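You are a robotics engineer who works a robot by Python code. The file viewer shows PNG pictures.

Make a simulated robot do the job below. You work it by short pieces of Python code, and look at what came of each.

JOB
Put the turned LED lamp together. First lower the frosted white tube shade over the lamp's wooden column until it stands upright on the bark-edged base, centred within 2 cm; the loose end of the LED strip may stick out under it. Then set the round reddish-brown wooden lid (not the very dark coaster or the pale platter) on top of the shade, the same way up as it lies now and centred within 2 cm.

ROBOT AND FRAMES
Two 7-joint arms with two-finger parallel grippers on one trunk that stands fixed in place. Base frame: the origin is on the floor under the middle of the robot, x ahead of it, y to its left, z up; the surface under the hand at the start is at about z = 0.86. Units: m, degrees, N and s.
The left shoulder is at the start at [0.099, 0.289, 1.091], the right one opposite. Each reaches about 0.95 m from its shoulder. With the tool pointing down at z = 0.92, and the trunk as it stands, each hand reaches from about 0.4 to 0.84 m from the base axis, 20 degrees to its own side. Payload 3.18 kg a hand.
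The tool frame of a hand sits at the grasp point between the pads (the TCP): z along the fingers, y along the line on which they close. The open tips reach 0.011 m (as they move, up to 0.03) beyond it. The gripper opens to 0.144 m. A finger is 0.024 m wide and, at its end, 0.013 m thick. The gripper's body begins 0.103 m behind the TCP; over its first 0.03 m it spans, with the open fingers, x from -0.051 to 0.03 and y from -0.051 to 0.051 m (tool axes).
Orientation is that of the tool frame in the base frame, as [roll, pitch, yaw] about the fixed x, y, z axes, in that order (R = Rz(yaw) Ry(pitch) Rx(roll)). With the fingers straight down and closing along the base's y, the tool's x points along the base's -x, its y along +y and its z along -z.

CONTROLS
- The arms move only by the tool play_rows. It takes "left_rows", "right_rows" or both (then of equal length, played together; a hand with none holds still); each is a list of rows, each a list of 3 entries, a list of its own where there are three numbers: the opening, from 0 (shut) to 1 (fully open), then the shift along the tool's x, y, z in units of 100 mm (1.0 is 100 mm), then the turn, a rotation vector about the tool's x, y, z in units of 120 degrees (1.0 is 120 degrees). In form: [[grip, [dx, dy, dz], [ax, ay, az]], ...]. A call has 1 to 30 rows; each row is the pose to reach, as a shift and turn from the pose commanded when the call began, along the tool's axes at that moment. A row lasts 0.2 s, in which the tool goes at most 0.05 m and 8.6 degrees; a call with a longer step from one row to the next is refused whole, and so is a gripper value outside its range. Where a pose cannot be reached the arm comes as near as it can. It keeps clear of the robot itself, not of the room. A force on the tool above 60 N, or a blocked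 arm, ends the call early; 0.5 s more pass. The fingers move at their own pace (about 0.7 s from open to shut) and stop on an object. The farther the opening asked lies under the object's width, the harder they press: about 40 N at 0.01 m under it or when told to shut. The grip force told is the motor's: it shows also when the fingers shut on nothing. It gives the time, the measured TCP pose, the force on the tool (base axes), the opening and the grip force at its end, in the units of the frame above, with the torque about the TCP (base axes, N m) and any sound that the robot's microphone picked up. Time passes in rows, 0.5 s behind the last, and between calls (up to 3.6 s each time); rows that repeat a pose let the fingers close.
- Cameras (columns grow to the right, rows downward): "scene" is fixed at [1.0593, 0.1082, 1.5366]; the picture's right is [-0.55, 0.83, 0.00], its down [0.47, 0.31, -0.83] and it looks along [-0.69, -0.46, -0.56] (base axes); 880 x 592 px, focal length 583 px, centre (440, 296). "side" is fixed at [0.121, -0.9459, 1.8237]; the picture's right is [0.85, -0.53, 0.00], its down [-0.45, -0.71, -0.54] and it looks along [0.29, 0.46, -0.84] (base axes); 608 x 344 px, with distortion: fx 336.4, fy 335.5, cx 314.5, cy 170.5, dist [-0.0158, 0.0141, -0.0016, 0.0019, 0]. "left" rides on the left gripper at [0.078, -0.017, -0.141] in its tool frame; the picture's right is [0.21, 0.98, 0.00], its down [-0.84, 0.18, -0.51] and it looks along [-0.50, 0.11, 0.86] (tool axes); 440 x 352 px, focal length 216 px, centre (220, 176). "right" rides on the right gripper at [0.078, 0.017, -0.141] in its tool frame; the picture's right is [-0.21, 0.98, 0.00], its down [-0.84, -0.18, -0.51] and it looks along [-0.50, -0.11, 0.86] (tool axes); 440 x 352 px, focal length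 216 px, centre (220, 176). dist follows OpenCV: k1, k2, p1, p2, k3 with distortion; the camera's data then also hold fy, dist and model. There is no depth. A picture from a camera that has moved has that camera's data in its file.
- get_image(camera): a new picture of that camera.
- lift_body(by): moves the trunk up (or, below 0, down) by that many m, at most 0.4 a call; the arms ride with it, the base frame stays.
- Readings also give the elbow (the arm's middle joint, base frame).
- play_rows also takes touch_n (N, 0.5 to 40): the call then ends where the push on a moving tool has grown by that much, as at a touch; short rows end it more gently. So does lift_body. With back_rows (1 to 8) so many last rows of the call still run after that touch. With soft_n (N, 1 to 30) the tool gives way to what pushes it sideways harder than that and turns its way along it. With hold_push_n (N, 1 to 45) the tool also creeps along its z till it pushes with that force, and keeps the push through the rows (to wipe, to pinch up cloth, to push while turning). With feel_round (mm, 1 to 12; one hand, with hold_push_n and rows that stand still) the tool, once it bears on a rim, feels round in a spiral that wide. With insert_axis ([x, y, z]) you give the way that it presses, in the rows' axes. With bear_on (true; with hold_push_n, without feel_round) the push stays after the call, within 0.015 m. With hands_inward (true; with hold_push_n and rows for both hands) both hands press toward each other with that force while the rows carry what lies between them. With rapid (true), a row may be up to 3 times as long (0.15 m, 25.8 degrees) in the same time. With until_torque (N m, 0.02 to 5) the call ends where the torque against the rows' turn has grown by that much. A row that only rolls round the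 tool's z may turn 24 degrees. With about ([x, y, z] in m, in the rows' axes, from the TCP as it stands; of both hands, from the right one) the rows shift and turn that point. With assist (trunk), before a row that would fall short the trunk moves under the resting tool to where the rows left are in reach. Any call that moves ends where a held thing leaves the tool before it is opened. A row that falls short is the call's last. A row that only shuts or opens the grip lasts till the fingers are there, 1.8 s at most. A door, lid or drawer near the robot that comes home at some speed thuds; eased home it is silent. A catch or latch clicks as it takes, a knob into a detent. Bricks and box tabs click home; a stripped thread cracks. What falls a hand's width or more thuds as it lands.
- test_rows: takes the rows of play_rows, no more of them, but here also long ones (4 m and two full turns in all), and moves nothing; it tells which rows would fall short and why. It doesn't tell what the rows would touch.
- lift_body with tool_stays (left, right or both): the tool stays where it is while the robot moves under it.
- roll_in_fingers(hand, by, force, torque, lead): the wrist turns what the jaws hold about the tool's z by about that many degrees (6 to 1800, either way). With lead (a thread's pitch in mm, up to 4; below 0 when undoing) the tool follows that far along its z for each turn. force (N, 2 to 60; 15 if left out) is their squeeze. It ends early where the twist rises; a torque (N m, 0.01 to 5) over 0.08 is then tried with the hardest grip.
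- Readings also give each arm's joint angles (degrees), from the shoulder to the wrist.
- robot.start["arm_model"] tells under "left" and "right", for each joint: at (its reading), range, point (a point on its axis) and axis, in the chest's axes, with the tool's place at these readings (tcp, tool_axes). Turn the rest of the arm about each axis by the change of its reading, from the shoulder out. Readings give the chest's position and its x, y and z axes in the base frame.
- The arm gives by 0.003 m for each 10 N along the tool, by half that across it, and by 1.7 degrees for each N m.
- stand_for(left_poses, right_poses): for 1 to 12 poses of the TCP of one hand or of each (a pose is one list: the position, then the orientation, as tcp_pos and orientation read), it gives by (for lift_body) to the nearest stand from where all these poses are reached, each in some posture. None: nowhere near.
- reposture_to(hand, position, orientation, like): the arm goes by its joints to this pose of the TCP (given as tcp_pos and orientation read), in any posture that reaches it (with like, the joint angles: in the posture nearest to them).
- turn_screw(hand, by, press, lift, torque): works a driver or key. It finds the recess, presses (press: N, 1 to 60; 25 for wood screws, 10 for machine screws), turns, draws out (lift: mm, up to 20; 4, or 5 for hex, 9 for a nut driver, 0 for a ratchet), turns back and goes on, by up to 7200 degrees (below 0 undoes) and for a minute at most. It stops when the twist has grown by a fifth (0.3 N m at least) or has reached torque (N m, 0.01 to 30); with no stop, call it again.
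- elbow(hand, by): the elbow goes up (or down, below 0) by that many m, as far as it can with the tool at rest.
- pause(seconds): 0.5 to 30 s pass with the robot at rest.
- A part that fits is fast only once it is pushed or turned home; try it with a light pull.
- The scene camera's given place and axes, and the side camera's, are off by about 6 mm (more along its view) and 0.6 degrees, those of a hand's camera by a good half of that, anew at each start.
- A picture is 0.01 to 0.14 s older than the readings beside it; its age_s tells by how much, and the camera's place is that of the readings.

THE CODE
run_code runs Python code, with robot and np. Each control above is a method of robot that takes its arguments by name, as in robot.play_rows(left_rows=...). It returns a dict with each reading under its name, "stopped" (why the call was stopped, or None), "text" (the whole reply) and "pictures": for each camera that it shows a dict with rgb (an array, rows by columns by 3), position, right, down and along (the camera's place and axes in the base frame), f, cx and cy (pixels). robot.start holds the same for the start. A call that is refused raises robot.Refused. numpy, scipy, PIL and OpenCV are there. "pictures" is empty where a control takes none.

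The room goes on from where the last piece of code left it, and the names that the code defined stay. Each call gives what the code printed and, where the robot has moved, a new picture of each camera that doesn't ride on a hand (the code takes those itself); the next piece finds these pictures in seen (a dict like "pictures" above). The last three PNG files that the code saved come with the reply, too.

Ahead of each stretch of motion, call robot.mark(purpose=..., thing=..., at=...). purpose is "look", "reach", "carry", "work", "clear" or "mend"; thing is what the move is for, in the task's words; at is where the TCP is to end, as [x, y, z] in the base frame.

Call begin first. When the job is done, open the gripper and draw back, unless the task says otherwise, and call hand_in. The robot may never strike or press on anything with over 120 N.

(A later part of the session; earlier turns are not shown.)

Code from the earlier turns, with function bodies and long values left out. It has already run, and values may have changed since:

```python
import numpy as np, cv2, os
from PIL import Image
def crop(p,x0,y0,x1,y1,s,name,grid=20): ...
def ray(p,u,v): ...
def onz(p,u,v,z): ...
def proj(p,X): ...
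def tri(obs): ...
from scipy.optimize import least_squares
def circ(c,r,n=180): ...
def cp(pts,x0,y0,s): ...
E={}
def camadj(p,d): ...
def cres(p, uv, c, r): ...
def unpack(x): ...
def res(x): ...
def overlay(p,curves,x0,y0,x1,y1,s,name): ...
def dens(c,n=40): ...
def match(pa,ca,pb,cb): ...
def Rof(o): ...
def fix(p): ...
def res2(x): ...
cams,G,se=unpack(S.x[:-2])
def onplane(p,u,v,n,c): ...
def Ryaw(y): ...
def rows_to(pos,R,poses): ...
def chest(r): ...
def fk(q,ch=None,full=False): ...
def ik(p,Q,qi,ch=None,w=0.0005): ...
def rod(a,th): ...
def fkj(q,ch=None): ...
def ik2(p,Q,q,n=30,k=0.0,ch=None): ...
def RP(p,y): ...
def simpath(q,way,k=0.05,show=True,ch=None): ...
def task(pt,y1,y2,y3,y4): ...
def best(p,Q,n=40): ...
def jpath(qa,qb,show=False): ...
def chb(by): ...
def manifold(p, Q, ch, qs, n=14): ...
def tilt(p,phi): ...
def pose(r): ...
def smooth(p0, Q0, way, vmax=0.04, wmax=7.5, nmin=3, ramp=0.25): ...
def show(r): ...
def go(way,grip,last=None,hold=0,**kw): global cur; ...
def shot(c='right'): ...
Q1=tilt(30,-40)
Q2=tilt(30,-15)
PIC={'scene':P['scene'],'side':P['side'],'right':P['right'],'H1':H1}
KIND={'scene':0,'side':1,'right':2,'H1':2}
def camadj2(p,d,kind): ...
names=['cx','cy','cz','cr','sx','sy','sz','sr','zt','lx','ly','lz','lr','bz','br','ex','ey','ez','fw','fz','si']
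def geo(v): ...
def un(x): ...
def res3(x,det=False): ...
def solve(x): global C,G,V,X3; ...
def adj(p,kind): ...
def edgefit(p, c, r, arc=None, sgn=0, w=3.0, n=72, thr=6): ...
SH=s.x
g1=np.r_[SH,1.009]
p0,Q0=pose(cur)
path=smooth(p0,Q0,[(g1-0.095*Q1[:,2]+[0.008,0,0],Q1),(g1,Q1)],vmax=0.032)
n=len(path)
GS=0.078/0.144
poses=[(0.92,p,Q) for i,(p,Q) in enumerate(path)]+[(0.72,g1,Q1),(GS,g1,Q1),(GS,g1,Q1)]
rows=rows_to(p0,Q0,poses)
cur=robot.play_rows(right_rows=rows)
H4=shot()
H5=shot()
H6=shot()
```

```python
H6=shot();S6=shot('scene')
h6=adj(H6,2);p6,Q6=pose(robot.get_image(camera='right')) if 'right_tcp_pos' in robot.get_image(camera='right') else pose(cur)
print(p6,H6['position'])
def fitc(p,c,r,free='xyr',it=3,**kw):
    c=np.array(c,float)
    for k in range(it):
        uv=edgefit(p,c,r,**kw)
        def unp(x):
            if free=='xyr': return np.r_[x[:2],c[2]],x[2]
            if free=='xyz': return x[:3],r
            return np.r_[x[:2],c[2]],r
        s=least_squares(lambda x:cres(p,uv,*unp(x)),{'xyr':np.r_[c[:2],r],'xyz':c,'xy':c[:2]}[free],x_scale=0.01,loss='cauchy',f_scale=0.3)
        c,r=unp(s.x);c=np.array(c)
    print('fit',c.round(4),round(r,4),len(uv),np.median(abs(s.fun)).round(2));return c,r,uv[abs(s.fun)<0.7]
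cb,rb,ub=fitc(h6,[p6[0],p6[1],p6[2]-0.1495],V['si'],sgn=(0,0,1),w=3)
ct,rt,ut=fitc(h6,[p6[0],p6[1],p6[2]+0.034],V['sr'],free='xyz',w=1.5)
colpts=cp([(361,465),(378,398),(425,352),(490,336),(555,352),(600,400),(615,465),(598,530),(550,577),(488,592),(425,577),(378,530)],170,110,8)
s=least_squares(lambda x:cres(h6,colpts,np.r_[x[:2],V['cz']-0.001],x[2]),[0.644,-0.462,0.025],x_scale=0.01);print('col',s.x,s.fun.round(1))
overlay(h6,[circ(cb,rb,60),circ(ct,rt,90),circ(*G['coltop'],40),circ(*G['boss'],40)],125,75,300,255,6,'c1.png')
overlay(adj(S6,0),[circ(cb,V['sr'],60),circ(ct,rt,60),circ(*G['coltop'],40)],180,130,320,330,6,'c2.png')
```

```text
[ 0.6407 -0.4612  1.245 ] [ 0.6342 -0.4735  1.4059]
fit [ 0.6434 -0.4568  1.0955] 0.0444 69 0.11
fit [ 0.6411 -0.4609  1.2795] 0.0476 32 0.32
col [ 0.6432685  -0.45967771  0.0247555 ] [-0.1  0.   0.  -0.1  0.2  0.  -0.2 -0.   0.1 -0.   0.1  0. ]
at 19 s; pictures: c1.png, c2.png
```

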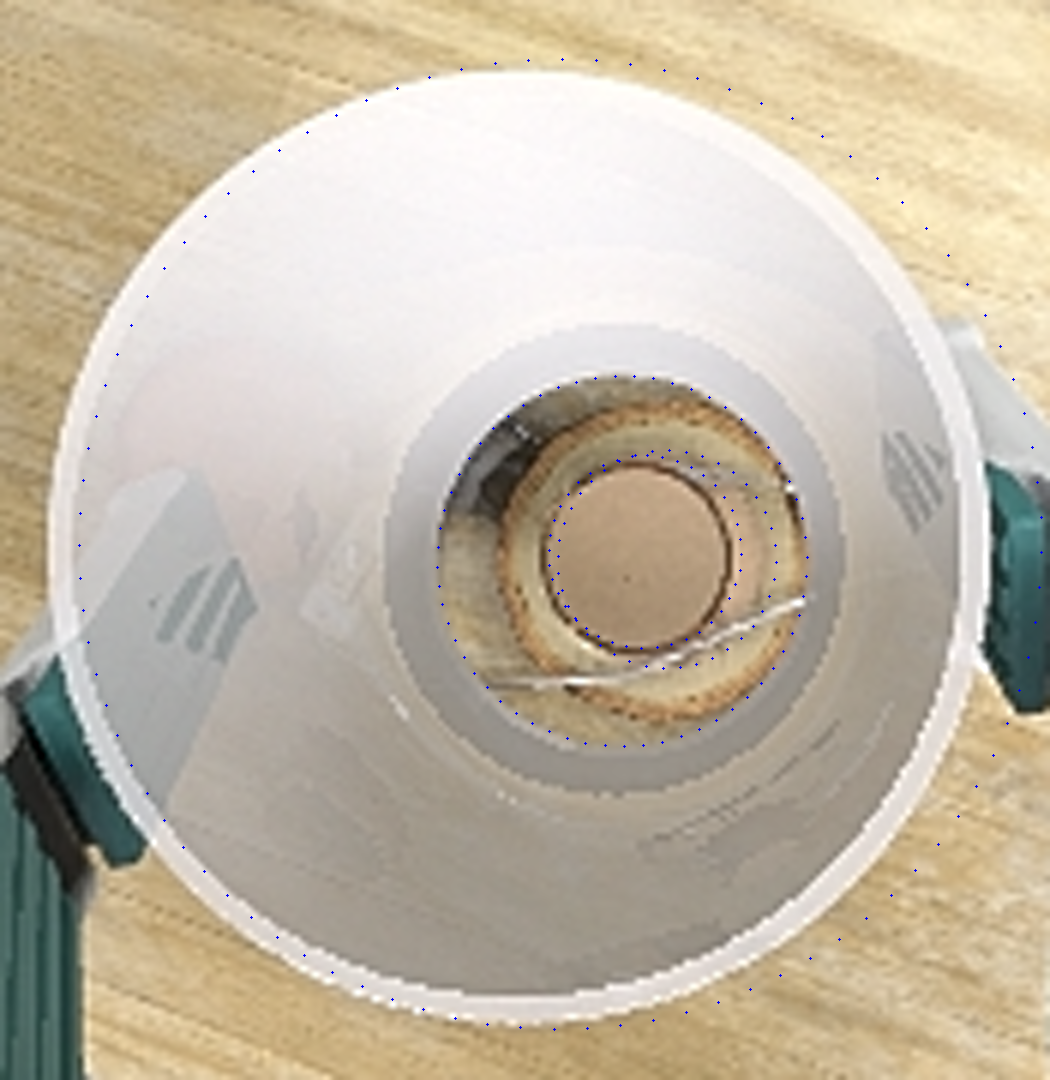

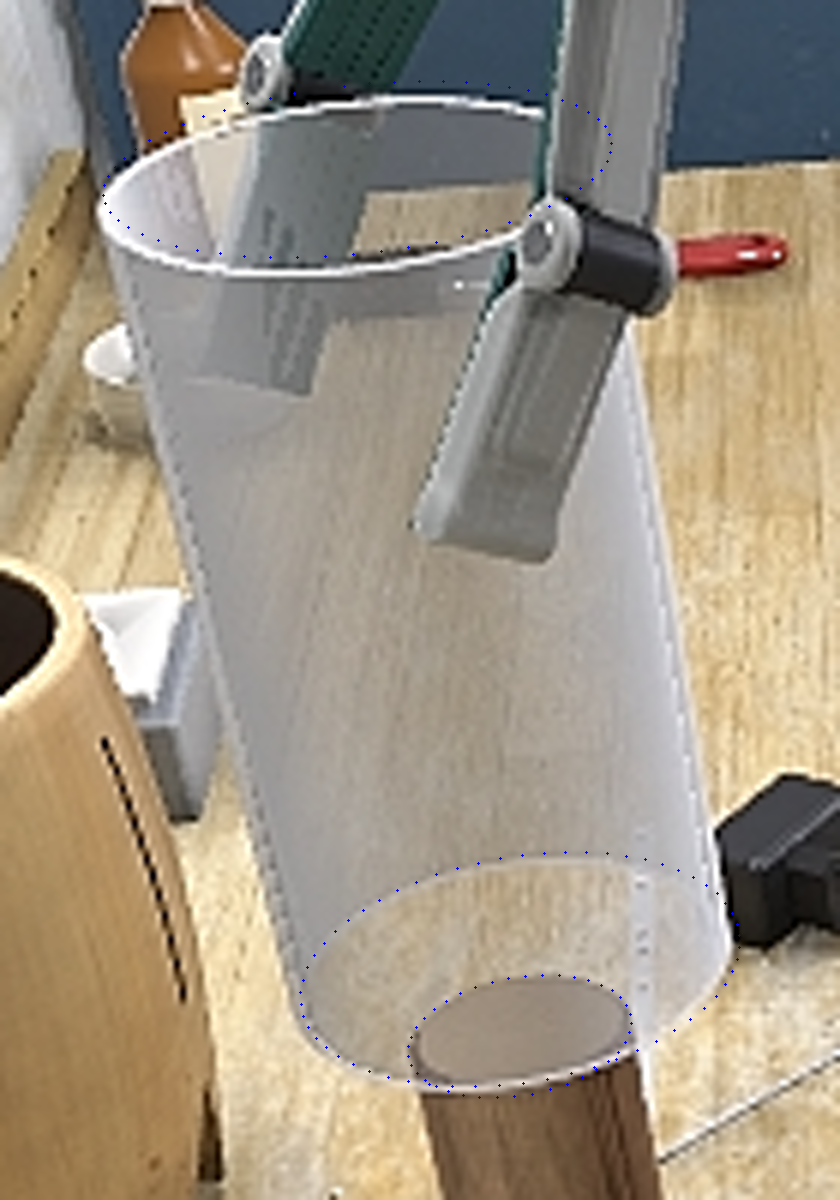

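```python
PIC['H6']=H6;KIND['H6']=2;PIC['S6']=S6;KIND['S6']=0
E['coltop']['H6']=colpts
top6=cp([(49,560),(72,400),(150,255),(260,150),(400,85),(525,68),(660,90),(790,162),(890,268),(955,395),(987,530),(965,700),(900,835),(790,947),(660,1008),(520,1025),(380,1003),(250,938),(140,825)],125,75,6)
tops=cp([(99,208),(125,172),(190,137),(300,105),(420,94),(520,102),(130,250),(200,272),(290,278),(400,268),(490,245)],180,130,6)
bots=cp([(300,1010),(330,1058),(400,1087),(480,1094),(570,1082),(660,1047),(715,1000),(735,950)],180,130,6)
names+=['tx','ty','tz','ux','uy']
def held(C,G,v,det):
    t=np.array([v['tx'],v['ty'],v['tz']]);b=np.array([v['ux'],v['uy'],v['tz']-(v['sz']-v['zt'])])
    e=[cres(C['H6'],top6,t,v['sr']),cres(C['H6'],ub[::5],b,v['si']),cres(C['S6'],tops,t,v['sr']),cres(C['S6'],bots,b,v['sr'])]
    if det: print('held',[(k.mean().round(2),k.std().round(2)) for k in e])
    return np.r_[np.concatenate(e)/0.5,(b[2]-(p6[2]-1.0105+v['zt']))/0.001]
EXTRA=[held]
solve(np.r_[X3,0.642,-0.458,1.279,0.643,-0.457])
```

```text
coltop scene 0.1 0.38
coltop side -0.0 0.45
coltop right -0.07 0.48
coltop H6 0.01 0.28
shadetop scene -0.1 0.26
shadetop side -0.42 0.55
shadetop right -0.28 0.86
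shadetop H1 0.1 0.25
shadebot scene -0.44 0.27
shadebot side 0.16 0.39
shadebot right -0.08 0.49
shadebot H1 0.94 0.34
lid scene 0.09 0.29
lid side -0.43 0.43
lid right -0.03 0.3
boss scene 0.04 0.51
boss H1 -0.28 0.79
shadetopin H1 -0.09 0.34
shadebotin H1 0.26 0.37
held [(np.float64(-0.05), np.float64(0.68)), (np.float64(-0.04), np.float64(0.22)), (np.float64(0.24), np.float64(0.22)), (np.float64(-0.02), np.float64(0.41))]
[[-0.0051 -0.0031 -0.0102 -0.0028  0.0006  0.0084]
 [-0.0002  0.0024 -0.0012 -0.0013  0.0031  0.0037]
 [ 0.0016  0.0012  0.0003 -0.0063  0.0029  0.0005]]
{'cx': (0.6438, 0.4), 'cy': (-0.4609, 0.3), 'cz': (1.073, 1.0), 'cr': (0.0247, 0.2), 'sx': (0.3727, 0.3), 'sy': (-0.8505, 0.3), 'sz': (1.0429, 1.0), 'sr': (0.0479, 0.1), 'zt': (0.8583, 1.2), 'lx': (0.7597, 0.7), 'ly': (-0.315, 0.7), 'lz': (0.8721, 1.3), 'lr': (0.0541, 0.2), 'bz': (0.896, 1.3), 'br': (0.0429, 0.6), 'ex': (0.3312, 0.7), 'ey': (-0.7948, 0.8), 'ez': (0.8589, 1.4), 'fw': (0.0119, 0.2), 'fz': (0.0113, 0.6), 'si': (0.0449, 0.2), 'tx': (0.643, 0.4), 'ty': (-0.457, 0.3), 'tz': (1.2766, 0.9), 'ux': (0.6436, 0.4), 'uy': (-0.4571, 0.3)}
at 19 s; pictures: none, as the robot has not moved
```

```python
go([([0.6409,-0.4642,1.21],Q2),([0.6409,-0.4645,1.070],Q2)],GS,vmax=0.022,hold=1)
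H7=shot();S7=shot('scene');D7=shot('side');r_H7=cur
crop(H7,170,110,290,230,8,'c1.png',10)
crop(S7,220,350,350,460,8,'c2.png',10)
```

```text
10 rows; every row is in reach
{'stopped': None, 'right_tcp_pos': [0.6402, -0.4627, 1.0701], 'right_orientation': [-179.8, -29.9, -14.9], 'right_wrist_force': [0.1, 0.3, -1.8], 'right_torque': [0.03, 0.01, -0.02], 'right_gripper_width': 0.0947, 'right_grasp_force': 39.5, 'right_joint angles': [-11.0, 124.7, 35.1, 103.0, -103.6, 80.1, 27.3], 'right_elbow': [0.2118, -0.5787, 1.2821], 'chest position': [0.0799, -0.0001, 1.0959]}
[]
at 21 s; pictures: scene, side, c1.png, c2.png
```

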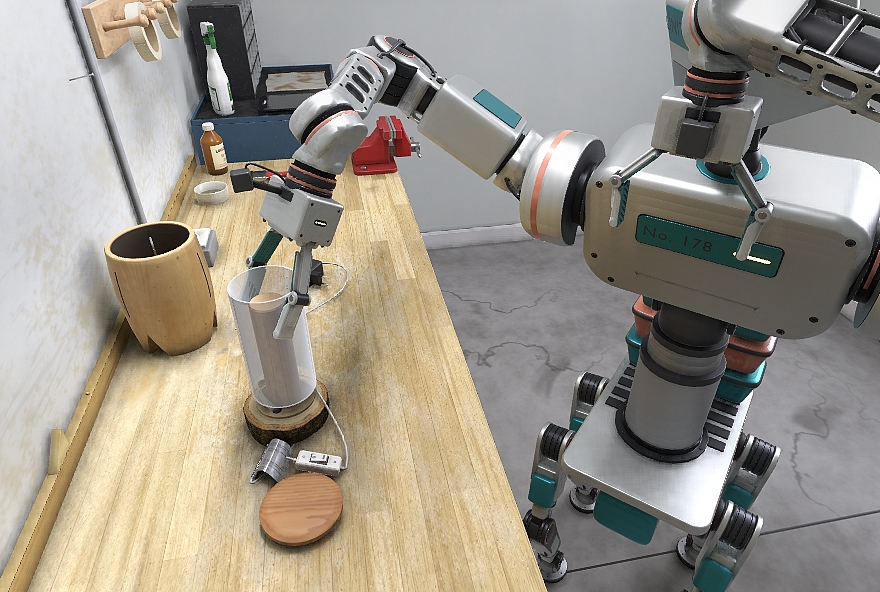

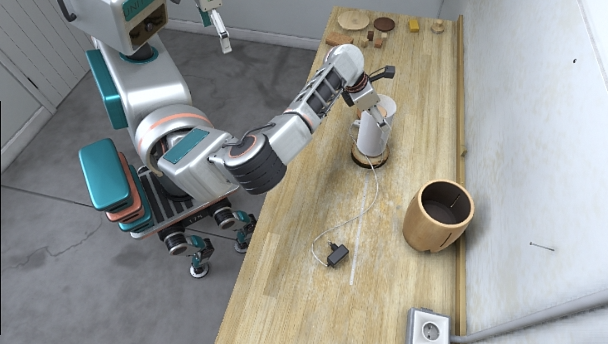

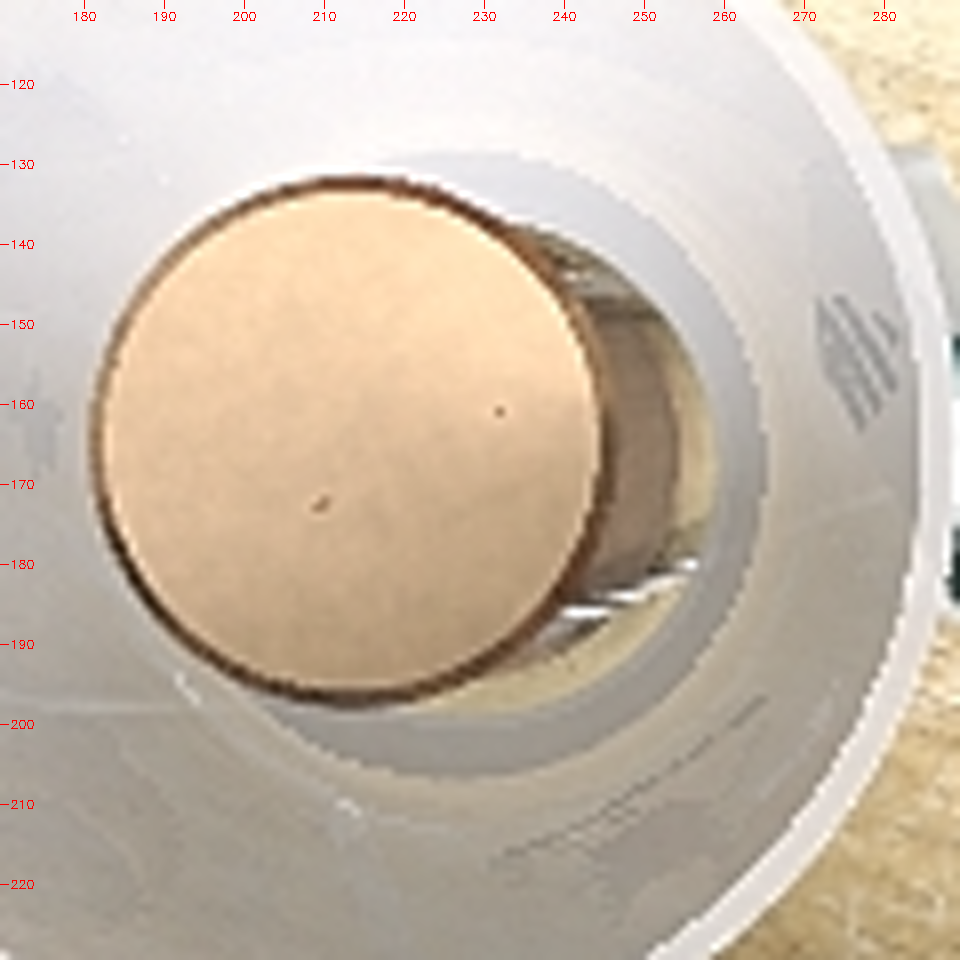

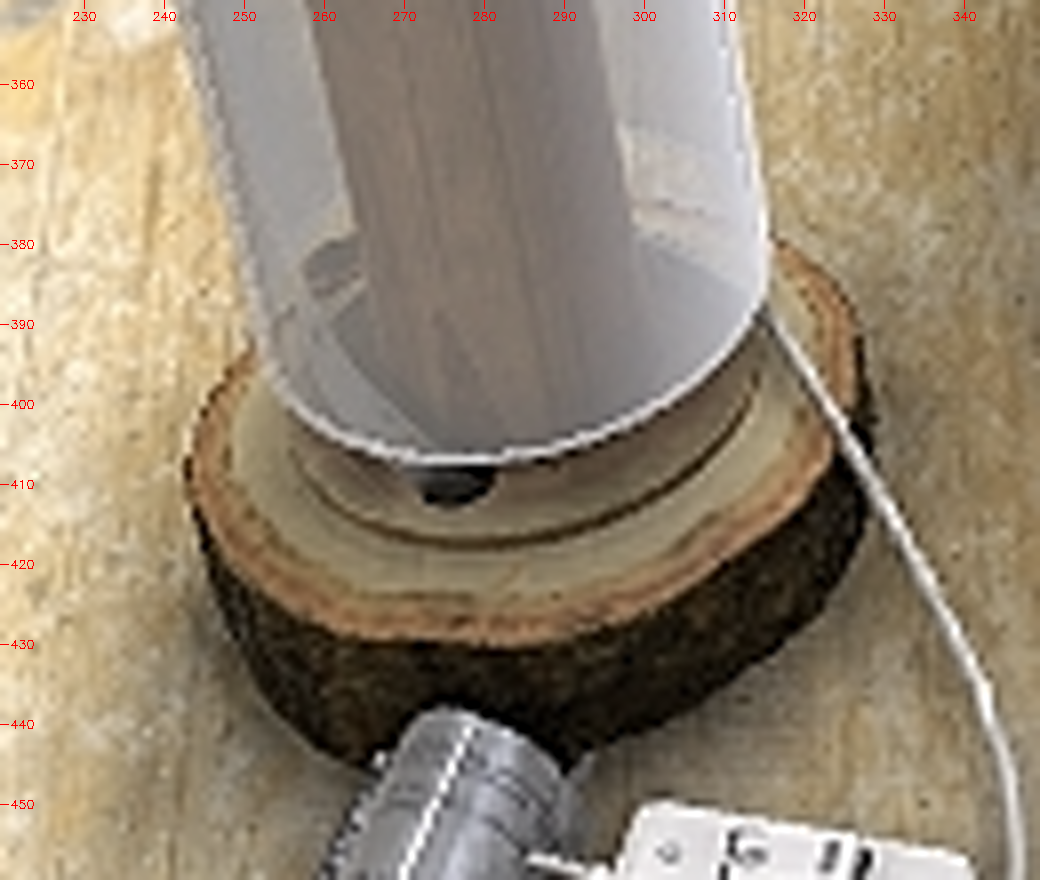

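```python
PIC['H7']=H7;KIND['H7']=2;PIC['S7']=S7;KIND['S7']=0
E['coltop']['H7']=cp([(88,440),(112,335),(170,250),(255,195),(355,174),(460,195),(545,255),(600,345),(618,445),(595,550),(535,635),(450,690),(350,710),(250,688),(165,630),(108,545)],170,110,8)
p7,Q7=pose(cur)
bot7=cp([(262,372),(290,412),(350,446),(420,463),(490,465),(580,450),(660,415),(730,362),(765,305),(772,255)],220,350,8)
def held7(C,G,v,det):
    b=np.array([v['ux'],v['uy'],v['tz']-(v['sz']-v['zt'])]);b7=p7+Q7@Q6.T@(b-p6)
    e=cres(C['S7'],bot7,b7,v['sr'])
    if det: print('held7',e.round(1),b7.round(4))
    return e/0.7
EXTRA=[held,held7]
solve(X3)
b=np.array([V['ux'],V['uy'],V['tz']-(V['sz']-V['zt'])]);b7=p7+Q7@Q6.T@(b-p6)
print('offset',(b7-G['boss'][0]).round(4))
overlay(C['H7'],[circ(b7,V['si'],60),circ(*G['coltop'],60),circ(*G['boss'],60)],170,110,290,230,8,'c1.png')
overlay(C['S7'],[circ(b7,V['sr'],60),circ(*G['boss'],60)],220,350,350,460,8,'c2.png')
```

```text
coltop scene 0.16 0.37
coltop side 0.01 0.45
coltop right -0.04 0.52
coltop H6 0.06 0.17
coltop H7 -0.04 0.13
shadetop scene -0.07 0.28
shadetop side -0.41 0.55
shadetop right -0.24 0.86
shadetop H1 0.14 0.26
shadebot scene -0.41 0.25
shadebot side 0.16 0.39
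shadebot right -0.12 0.48
shadebot H1 0.98 0.34
lid scene 0.1 0.29
lid side -0.45 0.43
lid right -0.06 0.28
boss scene 0.11 0.54
boss H1 -0.47 0.78
shadetopin H1 -0.09 0.34
shadebotin H1 0.27 0.36
held [(np.float64(-0.1), np.float64(0.69)), (np.float64(-0.05), np.float64(0.21)), (np.float64(0.29), np.float64(0.24)), (np.float64(0.28), np.float64(0.55))]
held7 [ 0.6  0.  -0.8 -1.  -1.  -0.7 -0.7 -0.4 -0.5 -0.5] [ 0.643  -0.4586  0.9166]
[[-0.0035 -0.0005 -0.0087 -0.0022  0.0006  0.0088]
 [-0.      0.0021 -0.001  -0.0014  0.0033  0.0044]
 [ 0.0016  0.001   0.0004 -0.0062  0.0033 -0.0001]]
{'cx': (0.644, 0.4), 'cy': (-0.4605, 0.2), 'cz': (1.0724, 1.0), 'cr': (0.0247, 0.1), 'sx': (0.3729, 0.3), 'sy': (-0.8507, 0.3), 'sz': (1.0426, 1.0), 'sr': (0.0479, 0.1), 'zt': (0.8574, 1.2), 'lx': (0.7603, 0.6), 'ly': (-0.314, 0.6), 'lz': (0.8706, 1.2), 'lr': (0.0543, 0.2), 'bz': (0.8949, 1.3), 'br': (0.0431, 0.6), 'ex': (0.3313, 0.7), 'ey': (-0.795, 0.8), 'ez': (0.8581, 1.4), 'fw': (0.0119, 0.2), 'fz': (0.0115, 0.7), 'si': (0.045, 0.2), 'tx': (0.6431, 0.4), 'ty': (-0.4571, 0.2), 'tz': (1.2766, 0.9), 'ux': (0.6437, 0.4), 'uy': (-0.4574, 0.3)}
offset [-0.001   0.0019  0.0216]
at 21 s; pictures: c1.png, c2.png
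```

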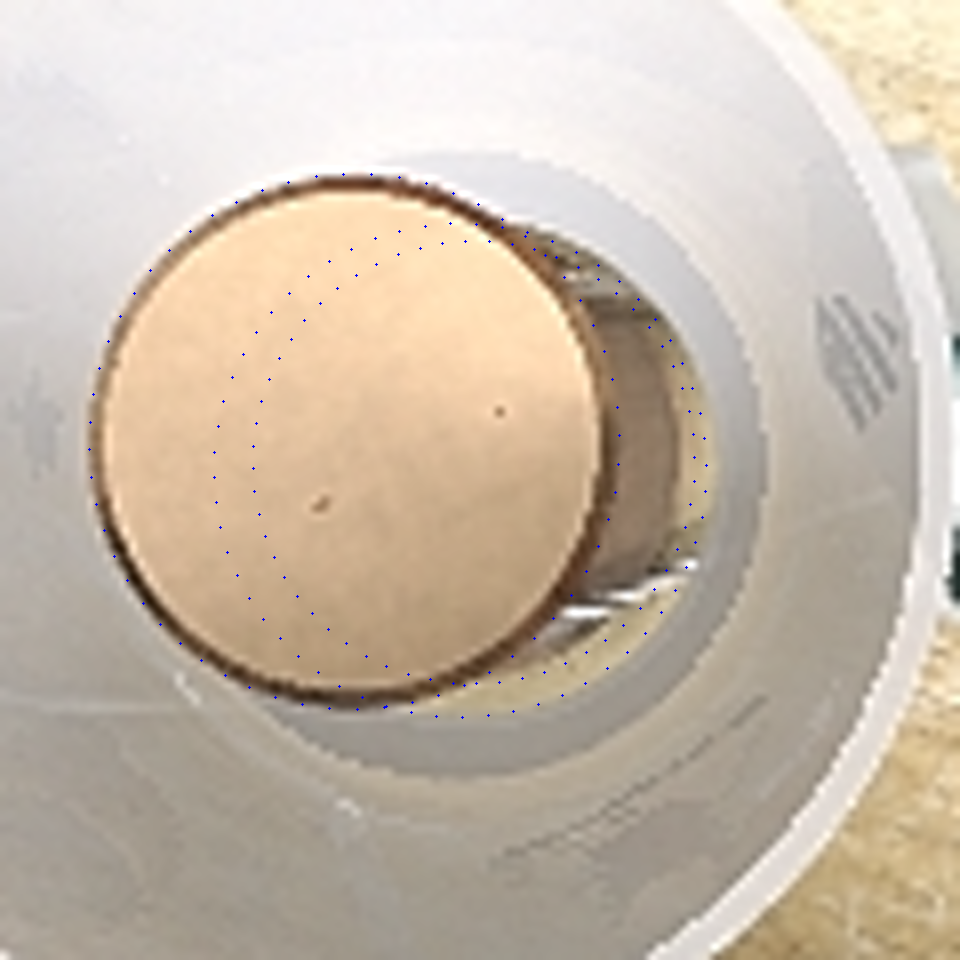

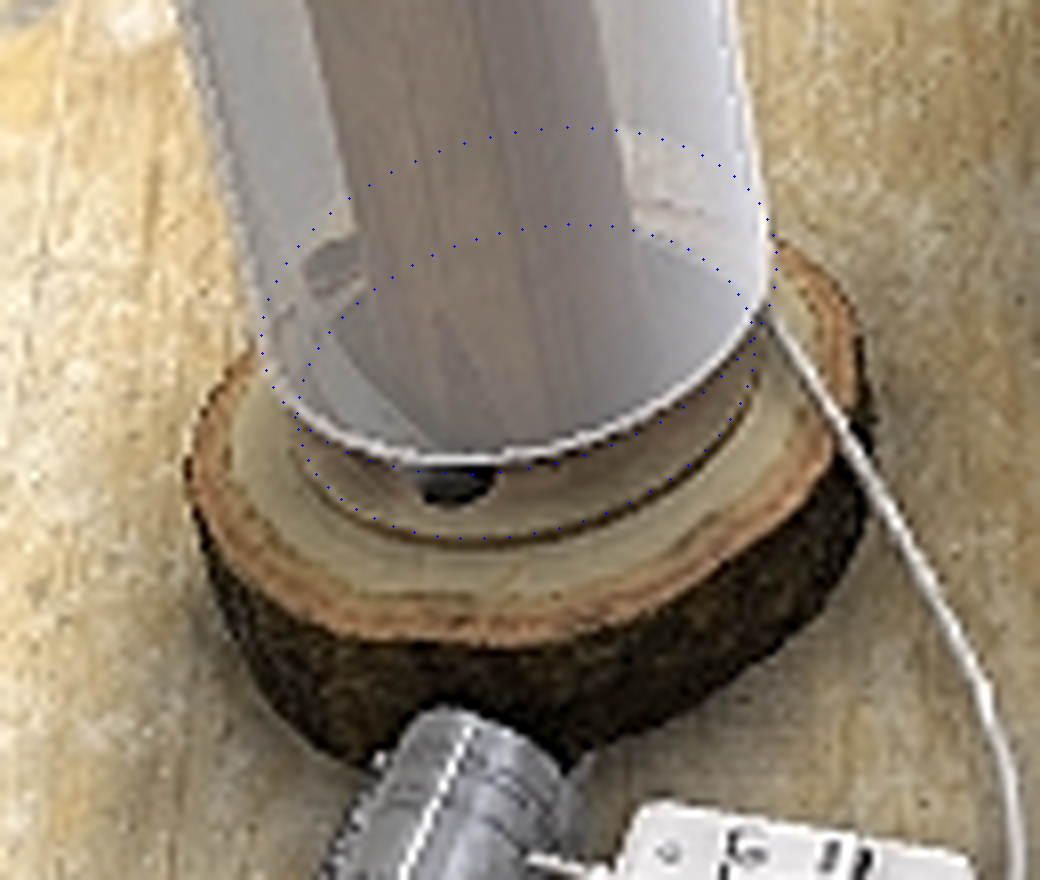

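```python
h7=C['H7']
print(H6['position'],H6['along'],H7['position'],H7['along'],p6,p7)
print('nadir',proj(h7,h7['position']+[0,0,-1.]),proj(C['H6'],C['H6']['position']+[0,0,-1.]))
def fxy(p,uv,z,r,fr=False):
    s=least_squares(lambda x:cres(p,uv,np.r_[x[:2],z],x[2] if fr else r),[0.644,-0.46]+([r] if fr else []),x_scale=0.01);return s.x.round(4),s.fun.round(1)
for n_,h,dz in [('H6',C['H6'],0),('H7',h7,p7[2]-p6[2])]:
    print(n_,'bot',fxy(h,ub[::5],b[2]+dz,V['si'],True));print('top',fxy(h,top6,V['tz']+dz,V['sr'],True));print('col',fxy(h,E['coltop'][n_],V['cz'],V['cr'],True))
boss7=cp([(655,335),(672,385),(679,450),(672,510),(655,560),(560,650),(510,672)],170,110,8)
print('boss7',fxy(h7,boss7,V['bz'],0.041),fxy(h7,boss7,V['bz'],0.041,True))
boss6=cp([(640,410),(657,450),(658,490),(648,520)],170,110,8)
print('boss6',cres(C['H6'],boss6,*G['boss']).round(1))
print('boss scene',fxy(C['scene'],E['boss']['scene'],V['bz'],0.043,True))
crop(H7,225,130,270,205,14,'c1.png',10)
crop(H6,200,135,265,200,16,'c2.png',10)
```

```text
[ 0.6342 -0.4735  1.4059] [ 0.0285  0.1037 -0.9942] [ 0.6333 -0.477   1.231 ] [ 0.0271  0.1054 -0.994 ] [ 0.6407 -0.4612  1.245 ] [ 0.6402 -0.4627  1.0701]
nadir [[241.94235901 169.67662566]] [[241.72076156 170.15438621]]
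H6 bot (array([ 0.644 , -0.4576,  0.0449]), array([-0.1,  0.1,  0. , -0. , -0.1, -0. ,  0.1,  0. ,  0.1, -0.3,  0.1,
        0. , -0. ]))
top (array([ 0.6431, -0.457 ,  0.0478]), array([-0.2, -0.1, -0.2,  0.2,  0.6,  0.9,  0.8, -0.2, -1.1, -1.4, -0.3,
       -0. ,  0.7,  1.2,  0.7, -0.1, -0.3, -0.4, -0.8]))
col (array([ 0.6437, -0.4605,  0.0248]), array([-0.1,  0. ,  0. , -0.1,  0.2,  0. , -0.2, -0. ,  0.1, -0. ,  0.1,
        0. ]))
H7 bot (array([ 0.6426, -0.4605,  0.0449]), array([-0.1,  0.1,  0. , -0. , -0.1, -0. ,  0.1,  0. ,  0.1, -0.3,  0.1,
        0. , -0. ]))
top (array([ 0.642 , -0.4602,  0.0478]), array([-0.2, -0.1, -0.2,  0.2,  0.6,  0.9,  0.8, -0.2, -1.1, -1.4, -0.3,
       -0. ,  0.6,  1.2,  0.7, -0.1, -0.3, -0.4, -0.8]))
col (array([ 0.644 , -0.4604,  0.0247]), array([ 0.1, -0.1, -0.1, -0.2,  0. ,  0.2,  0.1, -0.1, -0. , -0.1, -0.1,
       -0.1,  0.1,  0. ,  0. ,  0.1]))
boss7 (array([ 0.6448, -0.4608]), array([ 1.1,  0.2, -0.5, -0.6, -0.2,  0.1,  0.8])) (array([ 0.6489, -0.4572,  0.0455]), array([ 0.2, -0.1, -0.3, -0. ,  0.4, -0.2,  0. ]))
boss6 [-1.4 -0.9 -0.7 -1. ]
boss scene (array([ 0.6451, -0.4599,  0.0428]), array([ 0.1,  0.2, -0.3, -0.3, -0.2,  0.4,  0.6, -0.6]))
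at 21 s; pictures: c1.png, c2.png
```

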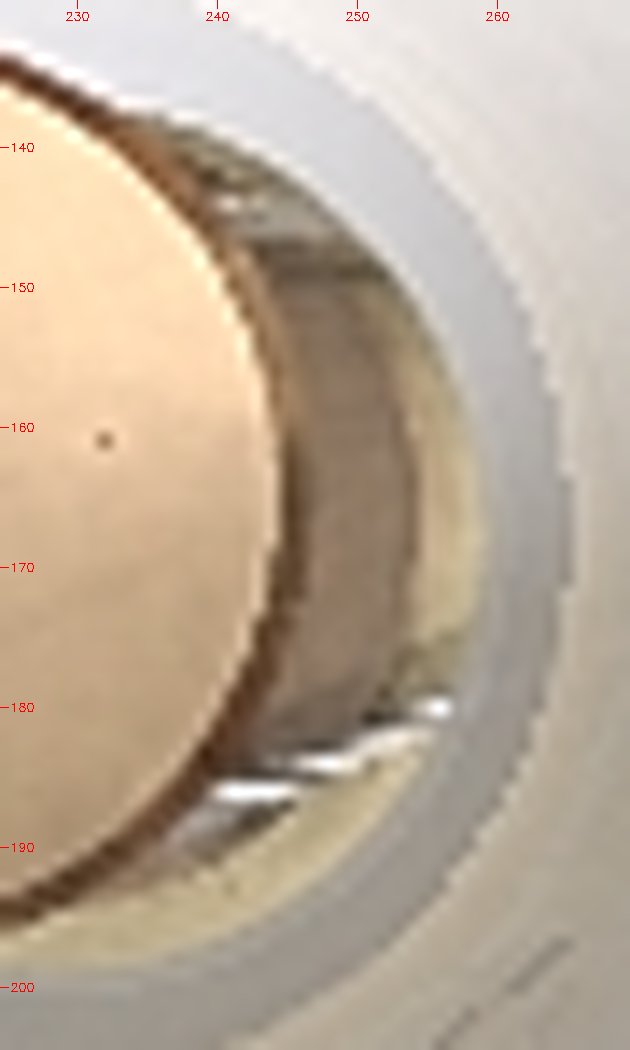

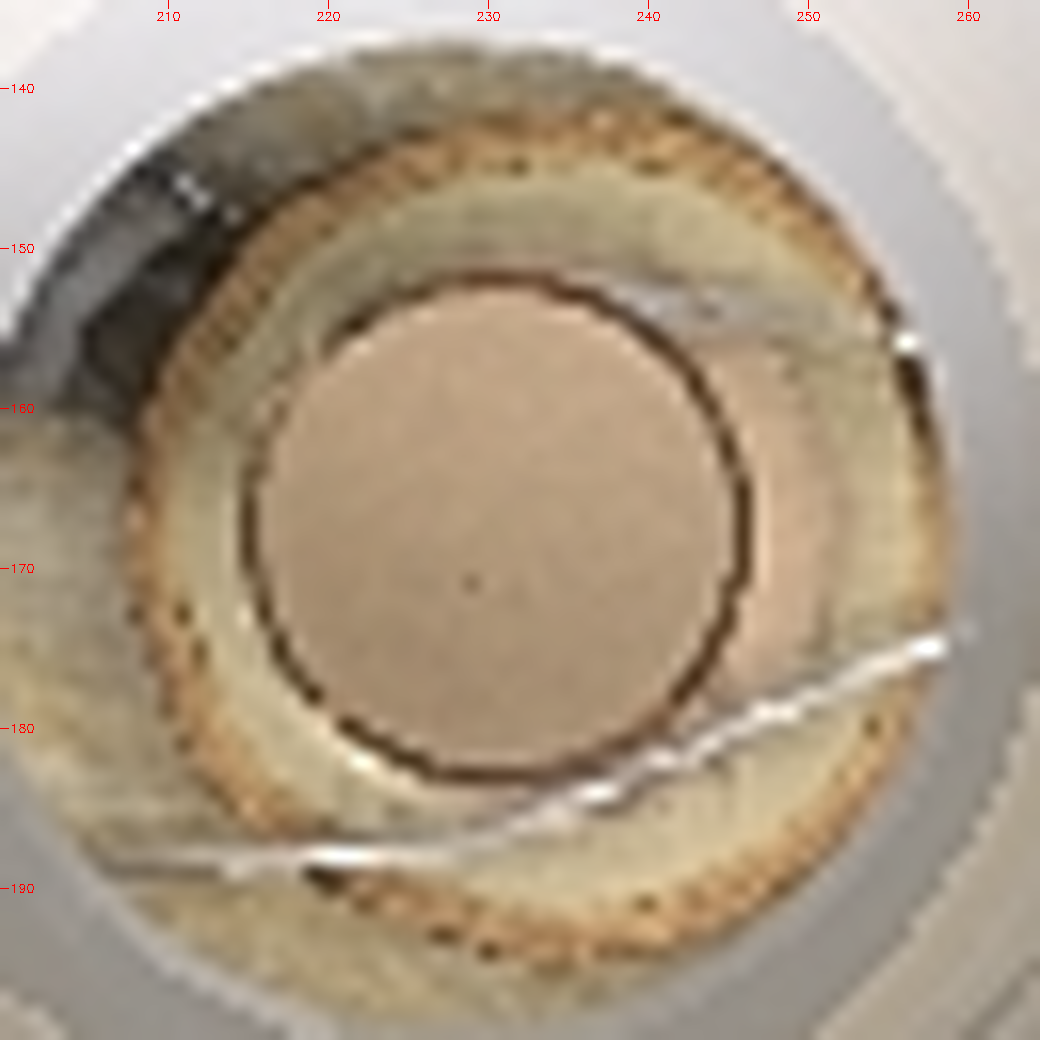

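```python
p0,Q0=pose(cur)
d=np.array([0.0017,0.0003,0])
dz=[0.004,0.008,0.011,0.014,0.0165,0.019,0.021,0.023,0.025,0.027,0.029,0.031,0.033]
poses=[(GS,p0+d*min(1,(i+1)/2)-[0,0,z],Q0) for i,z in enumerate(dz)]
robot.mark(purpose='carry',thing='frosted white tube shade',at=[0.642,-0.4625,1.044])
cur=robot.play_rows(right_rows=rows_to(p0,Q0,poses),touch_n=4);show(cur)
H8=shot();S8=shot('scene');r_H8=cur
crop(H8,170,110,290,230,8,'c1.png',10)
crop(S8,220,350,360,480,8,'c2.png',10)
```

```text
{'stopped': "stopped in row 7 (right hand): the force on the tool changed by as much as was asked; the commanded pose now lies on the row's line, as far along as the tool got", 'right_tcp_pos': [0.6419, -0.4635, 1.0541], 'right_orientation': [-179.8, -30.0, -15.0], 'right_wrist_force': [-0.7, -0.2, 1.1], 'right_torque': [0.05, -0.05, -0.04], 'right_gripper_width': 0.0947, 'right_grasp_force': 39.2, 'right_joint angles': [-12.3, 124.2, 34.6, 103.9, -104.6, 78.0, 29.1], 'right_elbow': [0.2185, -0.5796, 1.2766], 'chest position': [0.0797, 0.0, 1.0959]}
[]
at 23 s; pictures: scene, side, c1.png, c2.png
```

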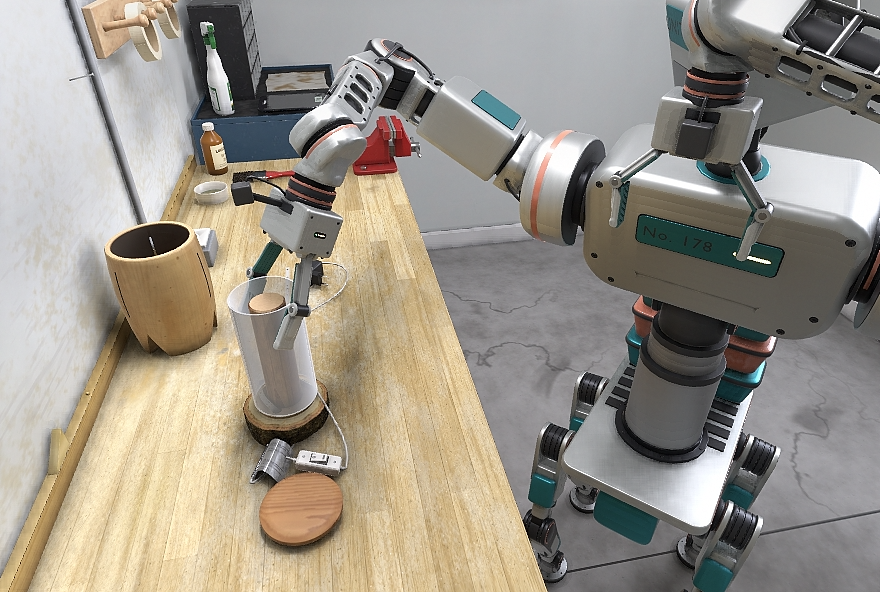

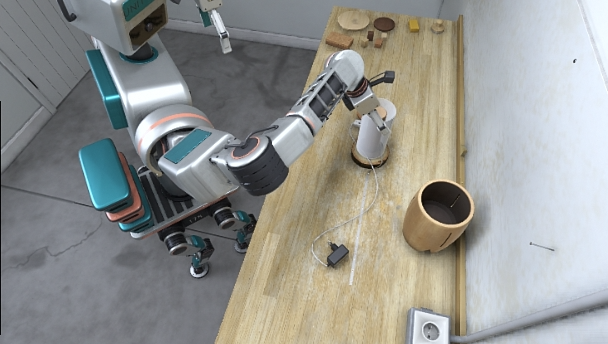

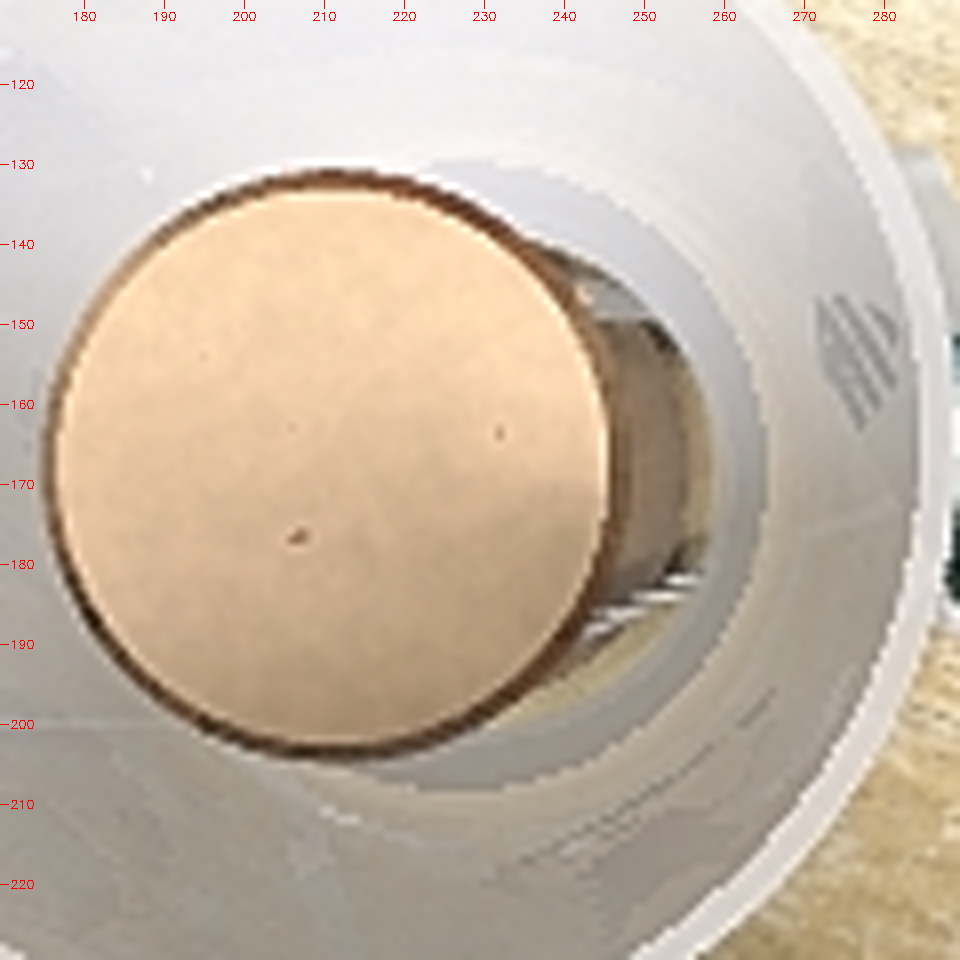

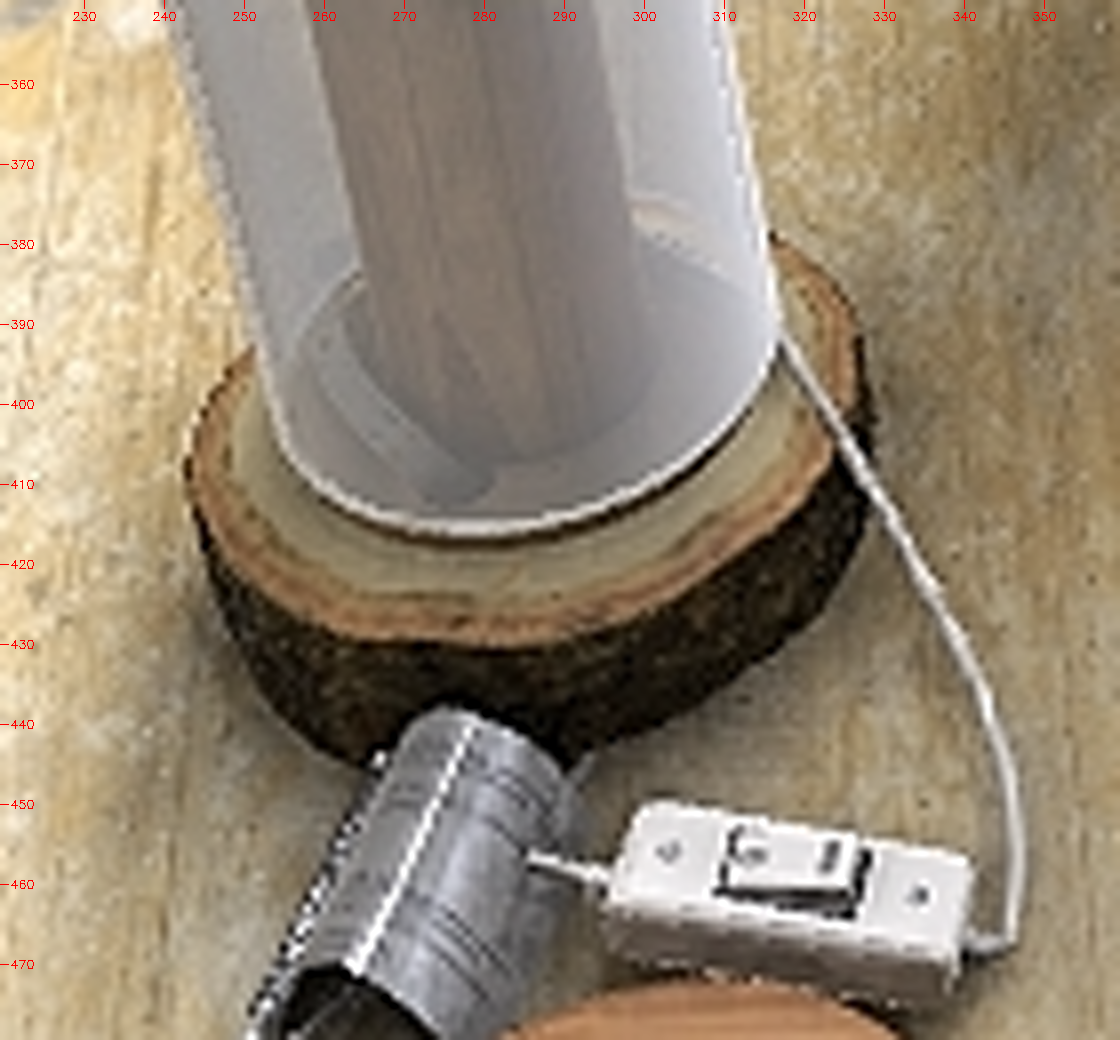

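```python
def avg(c,n=6):
    ps=[shot(c) for _ in range(n)];q=dict(ps[0]);q['rgb']=np.mean([p['rgb'] for p in ps],0).round().astype(np.uint8);return q
S8=avg('scene');D8=avg('side');H8=avg('right')
def pair(a,b,x0,y0,x1,y1,s,name):
    ims=[cv2.resize(p['rgb'][y0:y1,x0:x1],None,fx=s,fy=s,interpolation=cv2.INTER_CUBIC) for p in(a,b)]
    g=[cv2.cvtColor(i,cv2.COLOR_RGB2GRAY) for i in ims]
    Image.fromarray(np.hstack(ims+[np.dstack([g[0],g[1],g[1]])])).save(name)
pair(S7,S8,240,355,355,475,5,'c1.png')
pair(D7,D8,345,120,395,215,10,'c2.png')
crop(H8,0,0,440,352,2.5,'c3.png',20)
```

```text
at 23 s; pictures: c1.png, c2.png, c3.png
```

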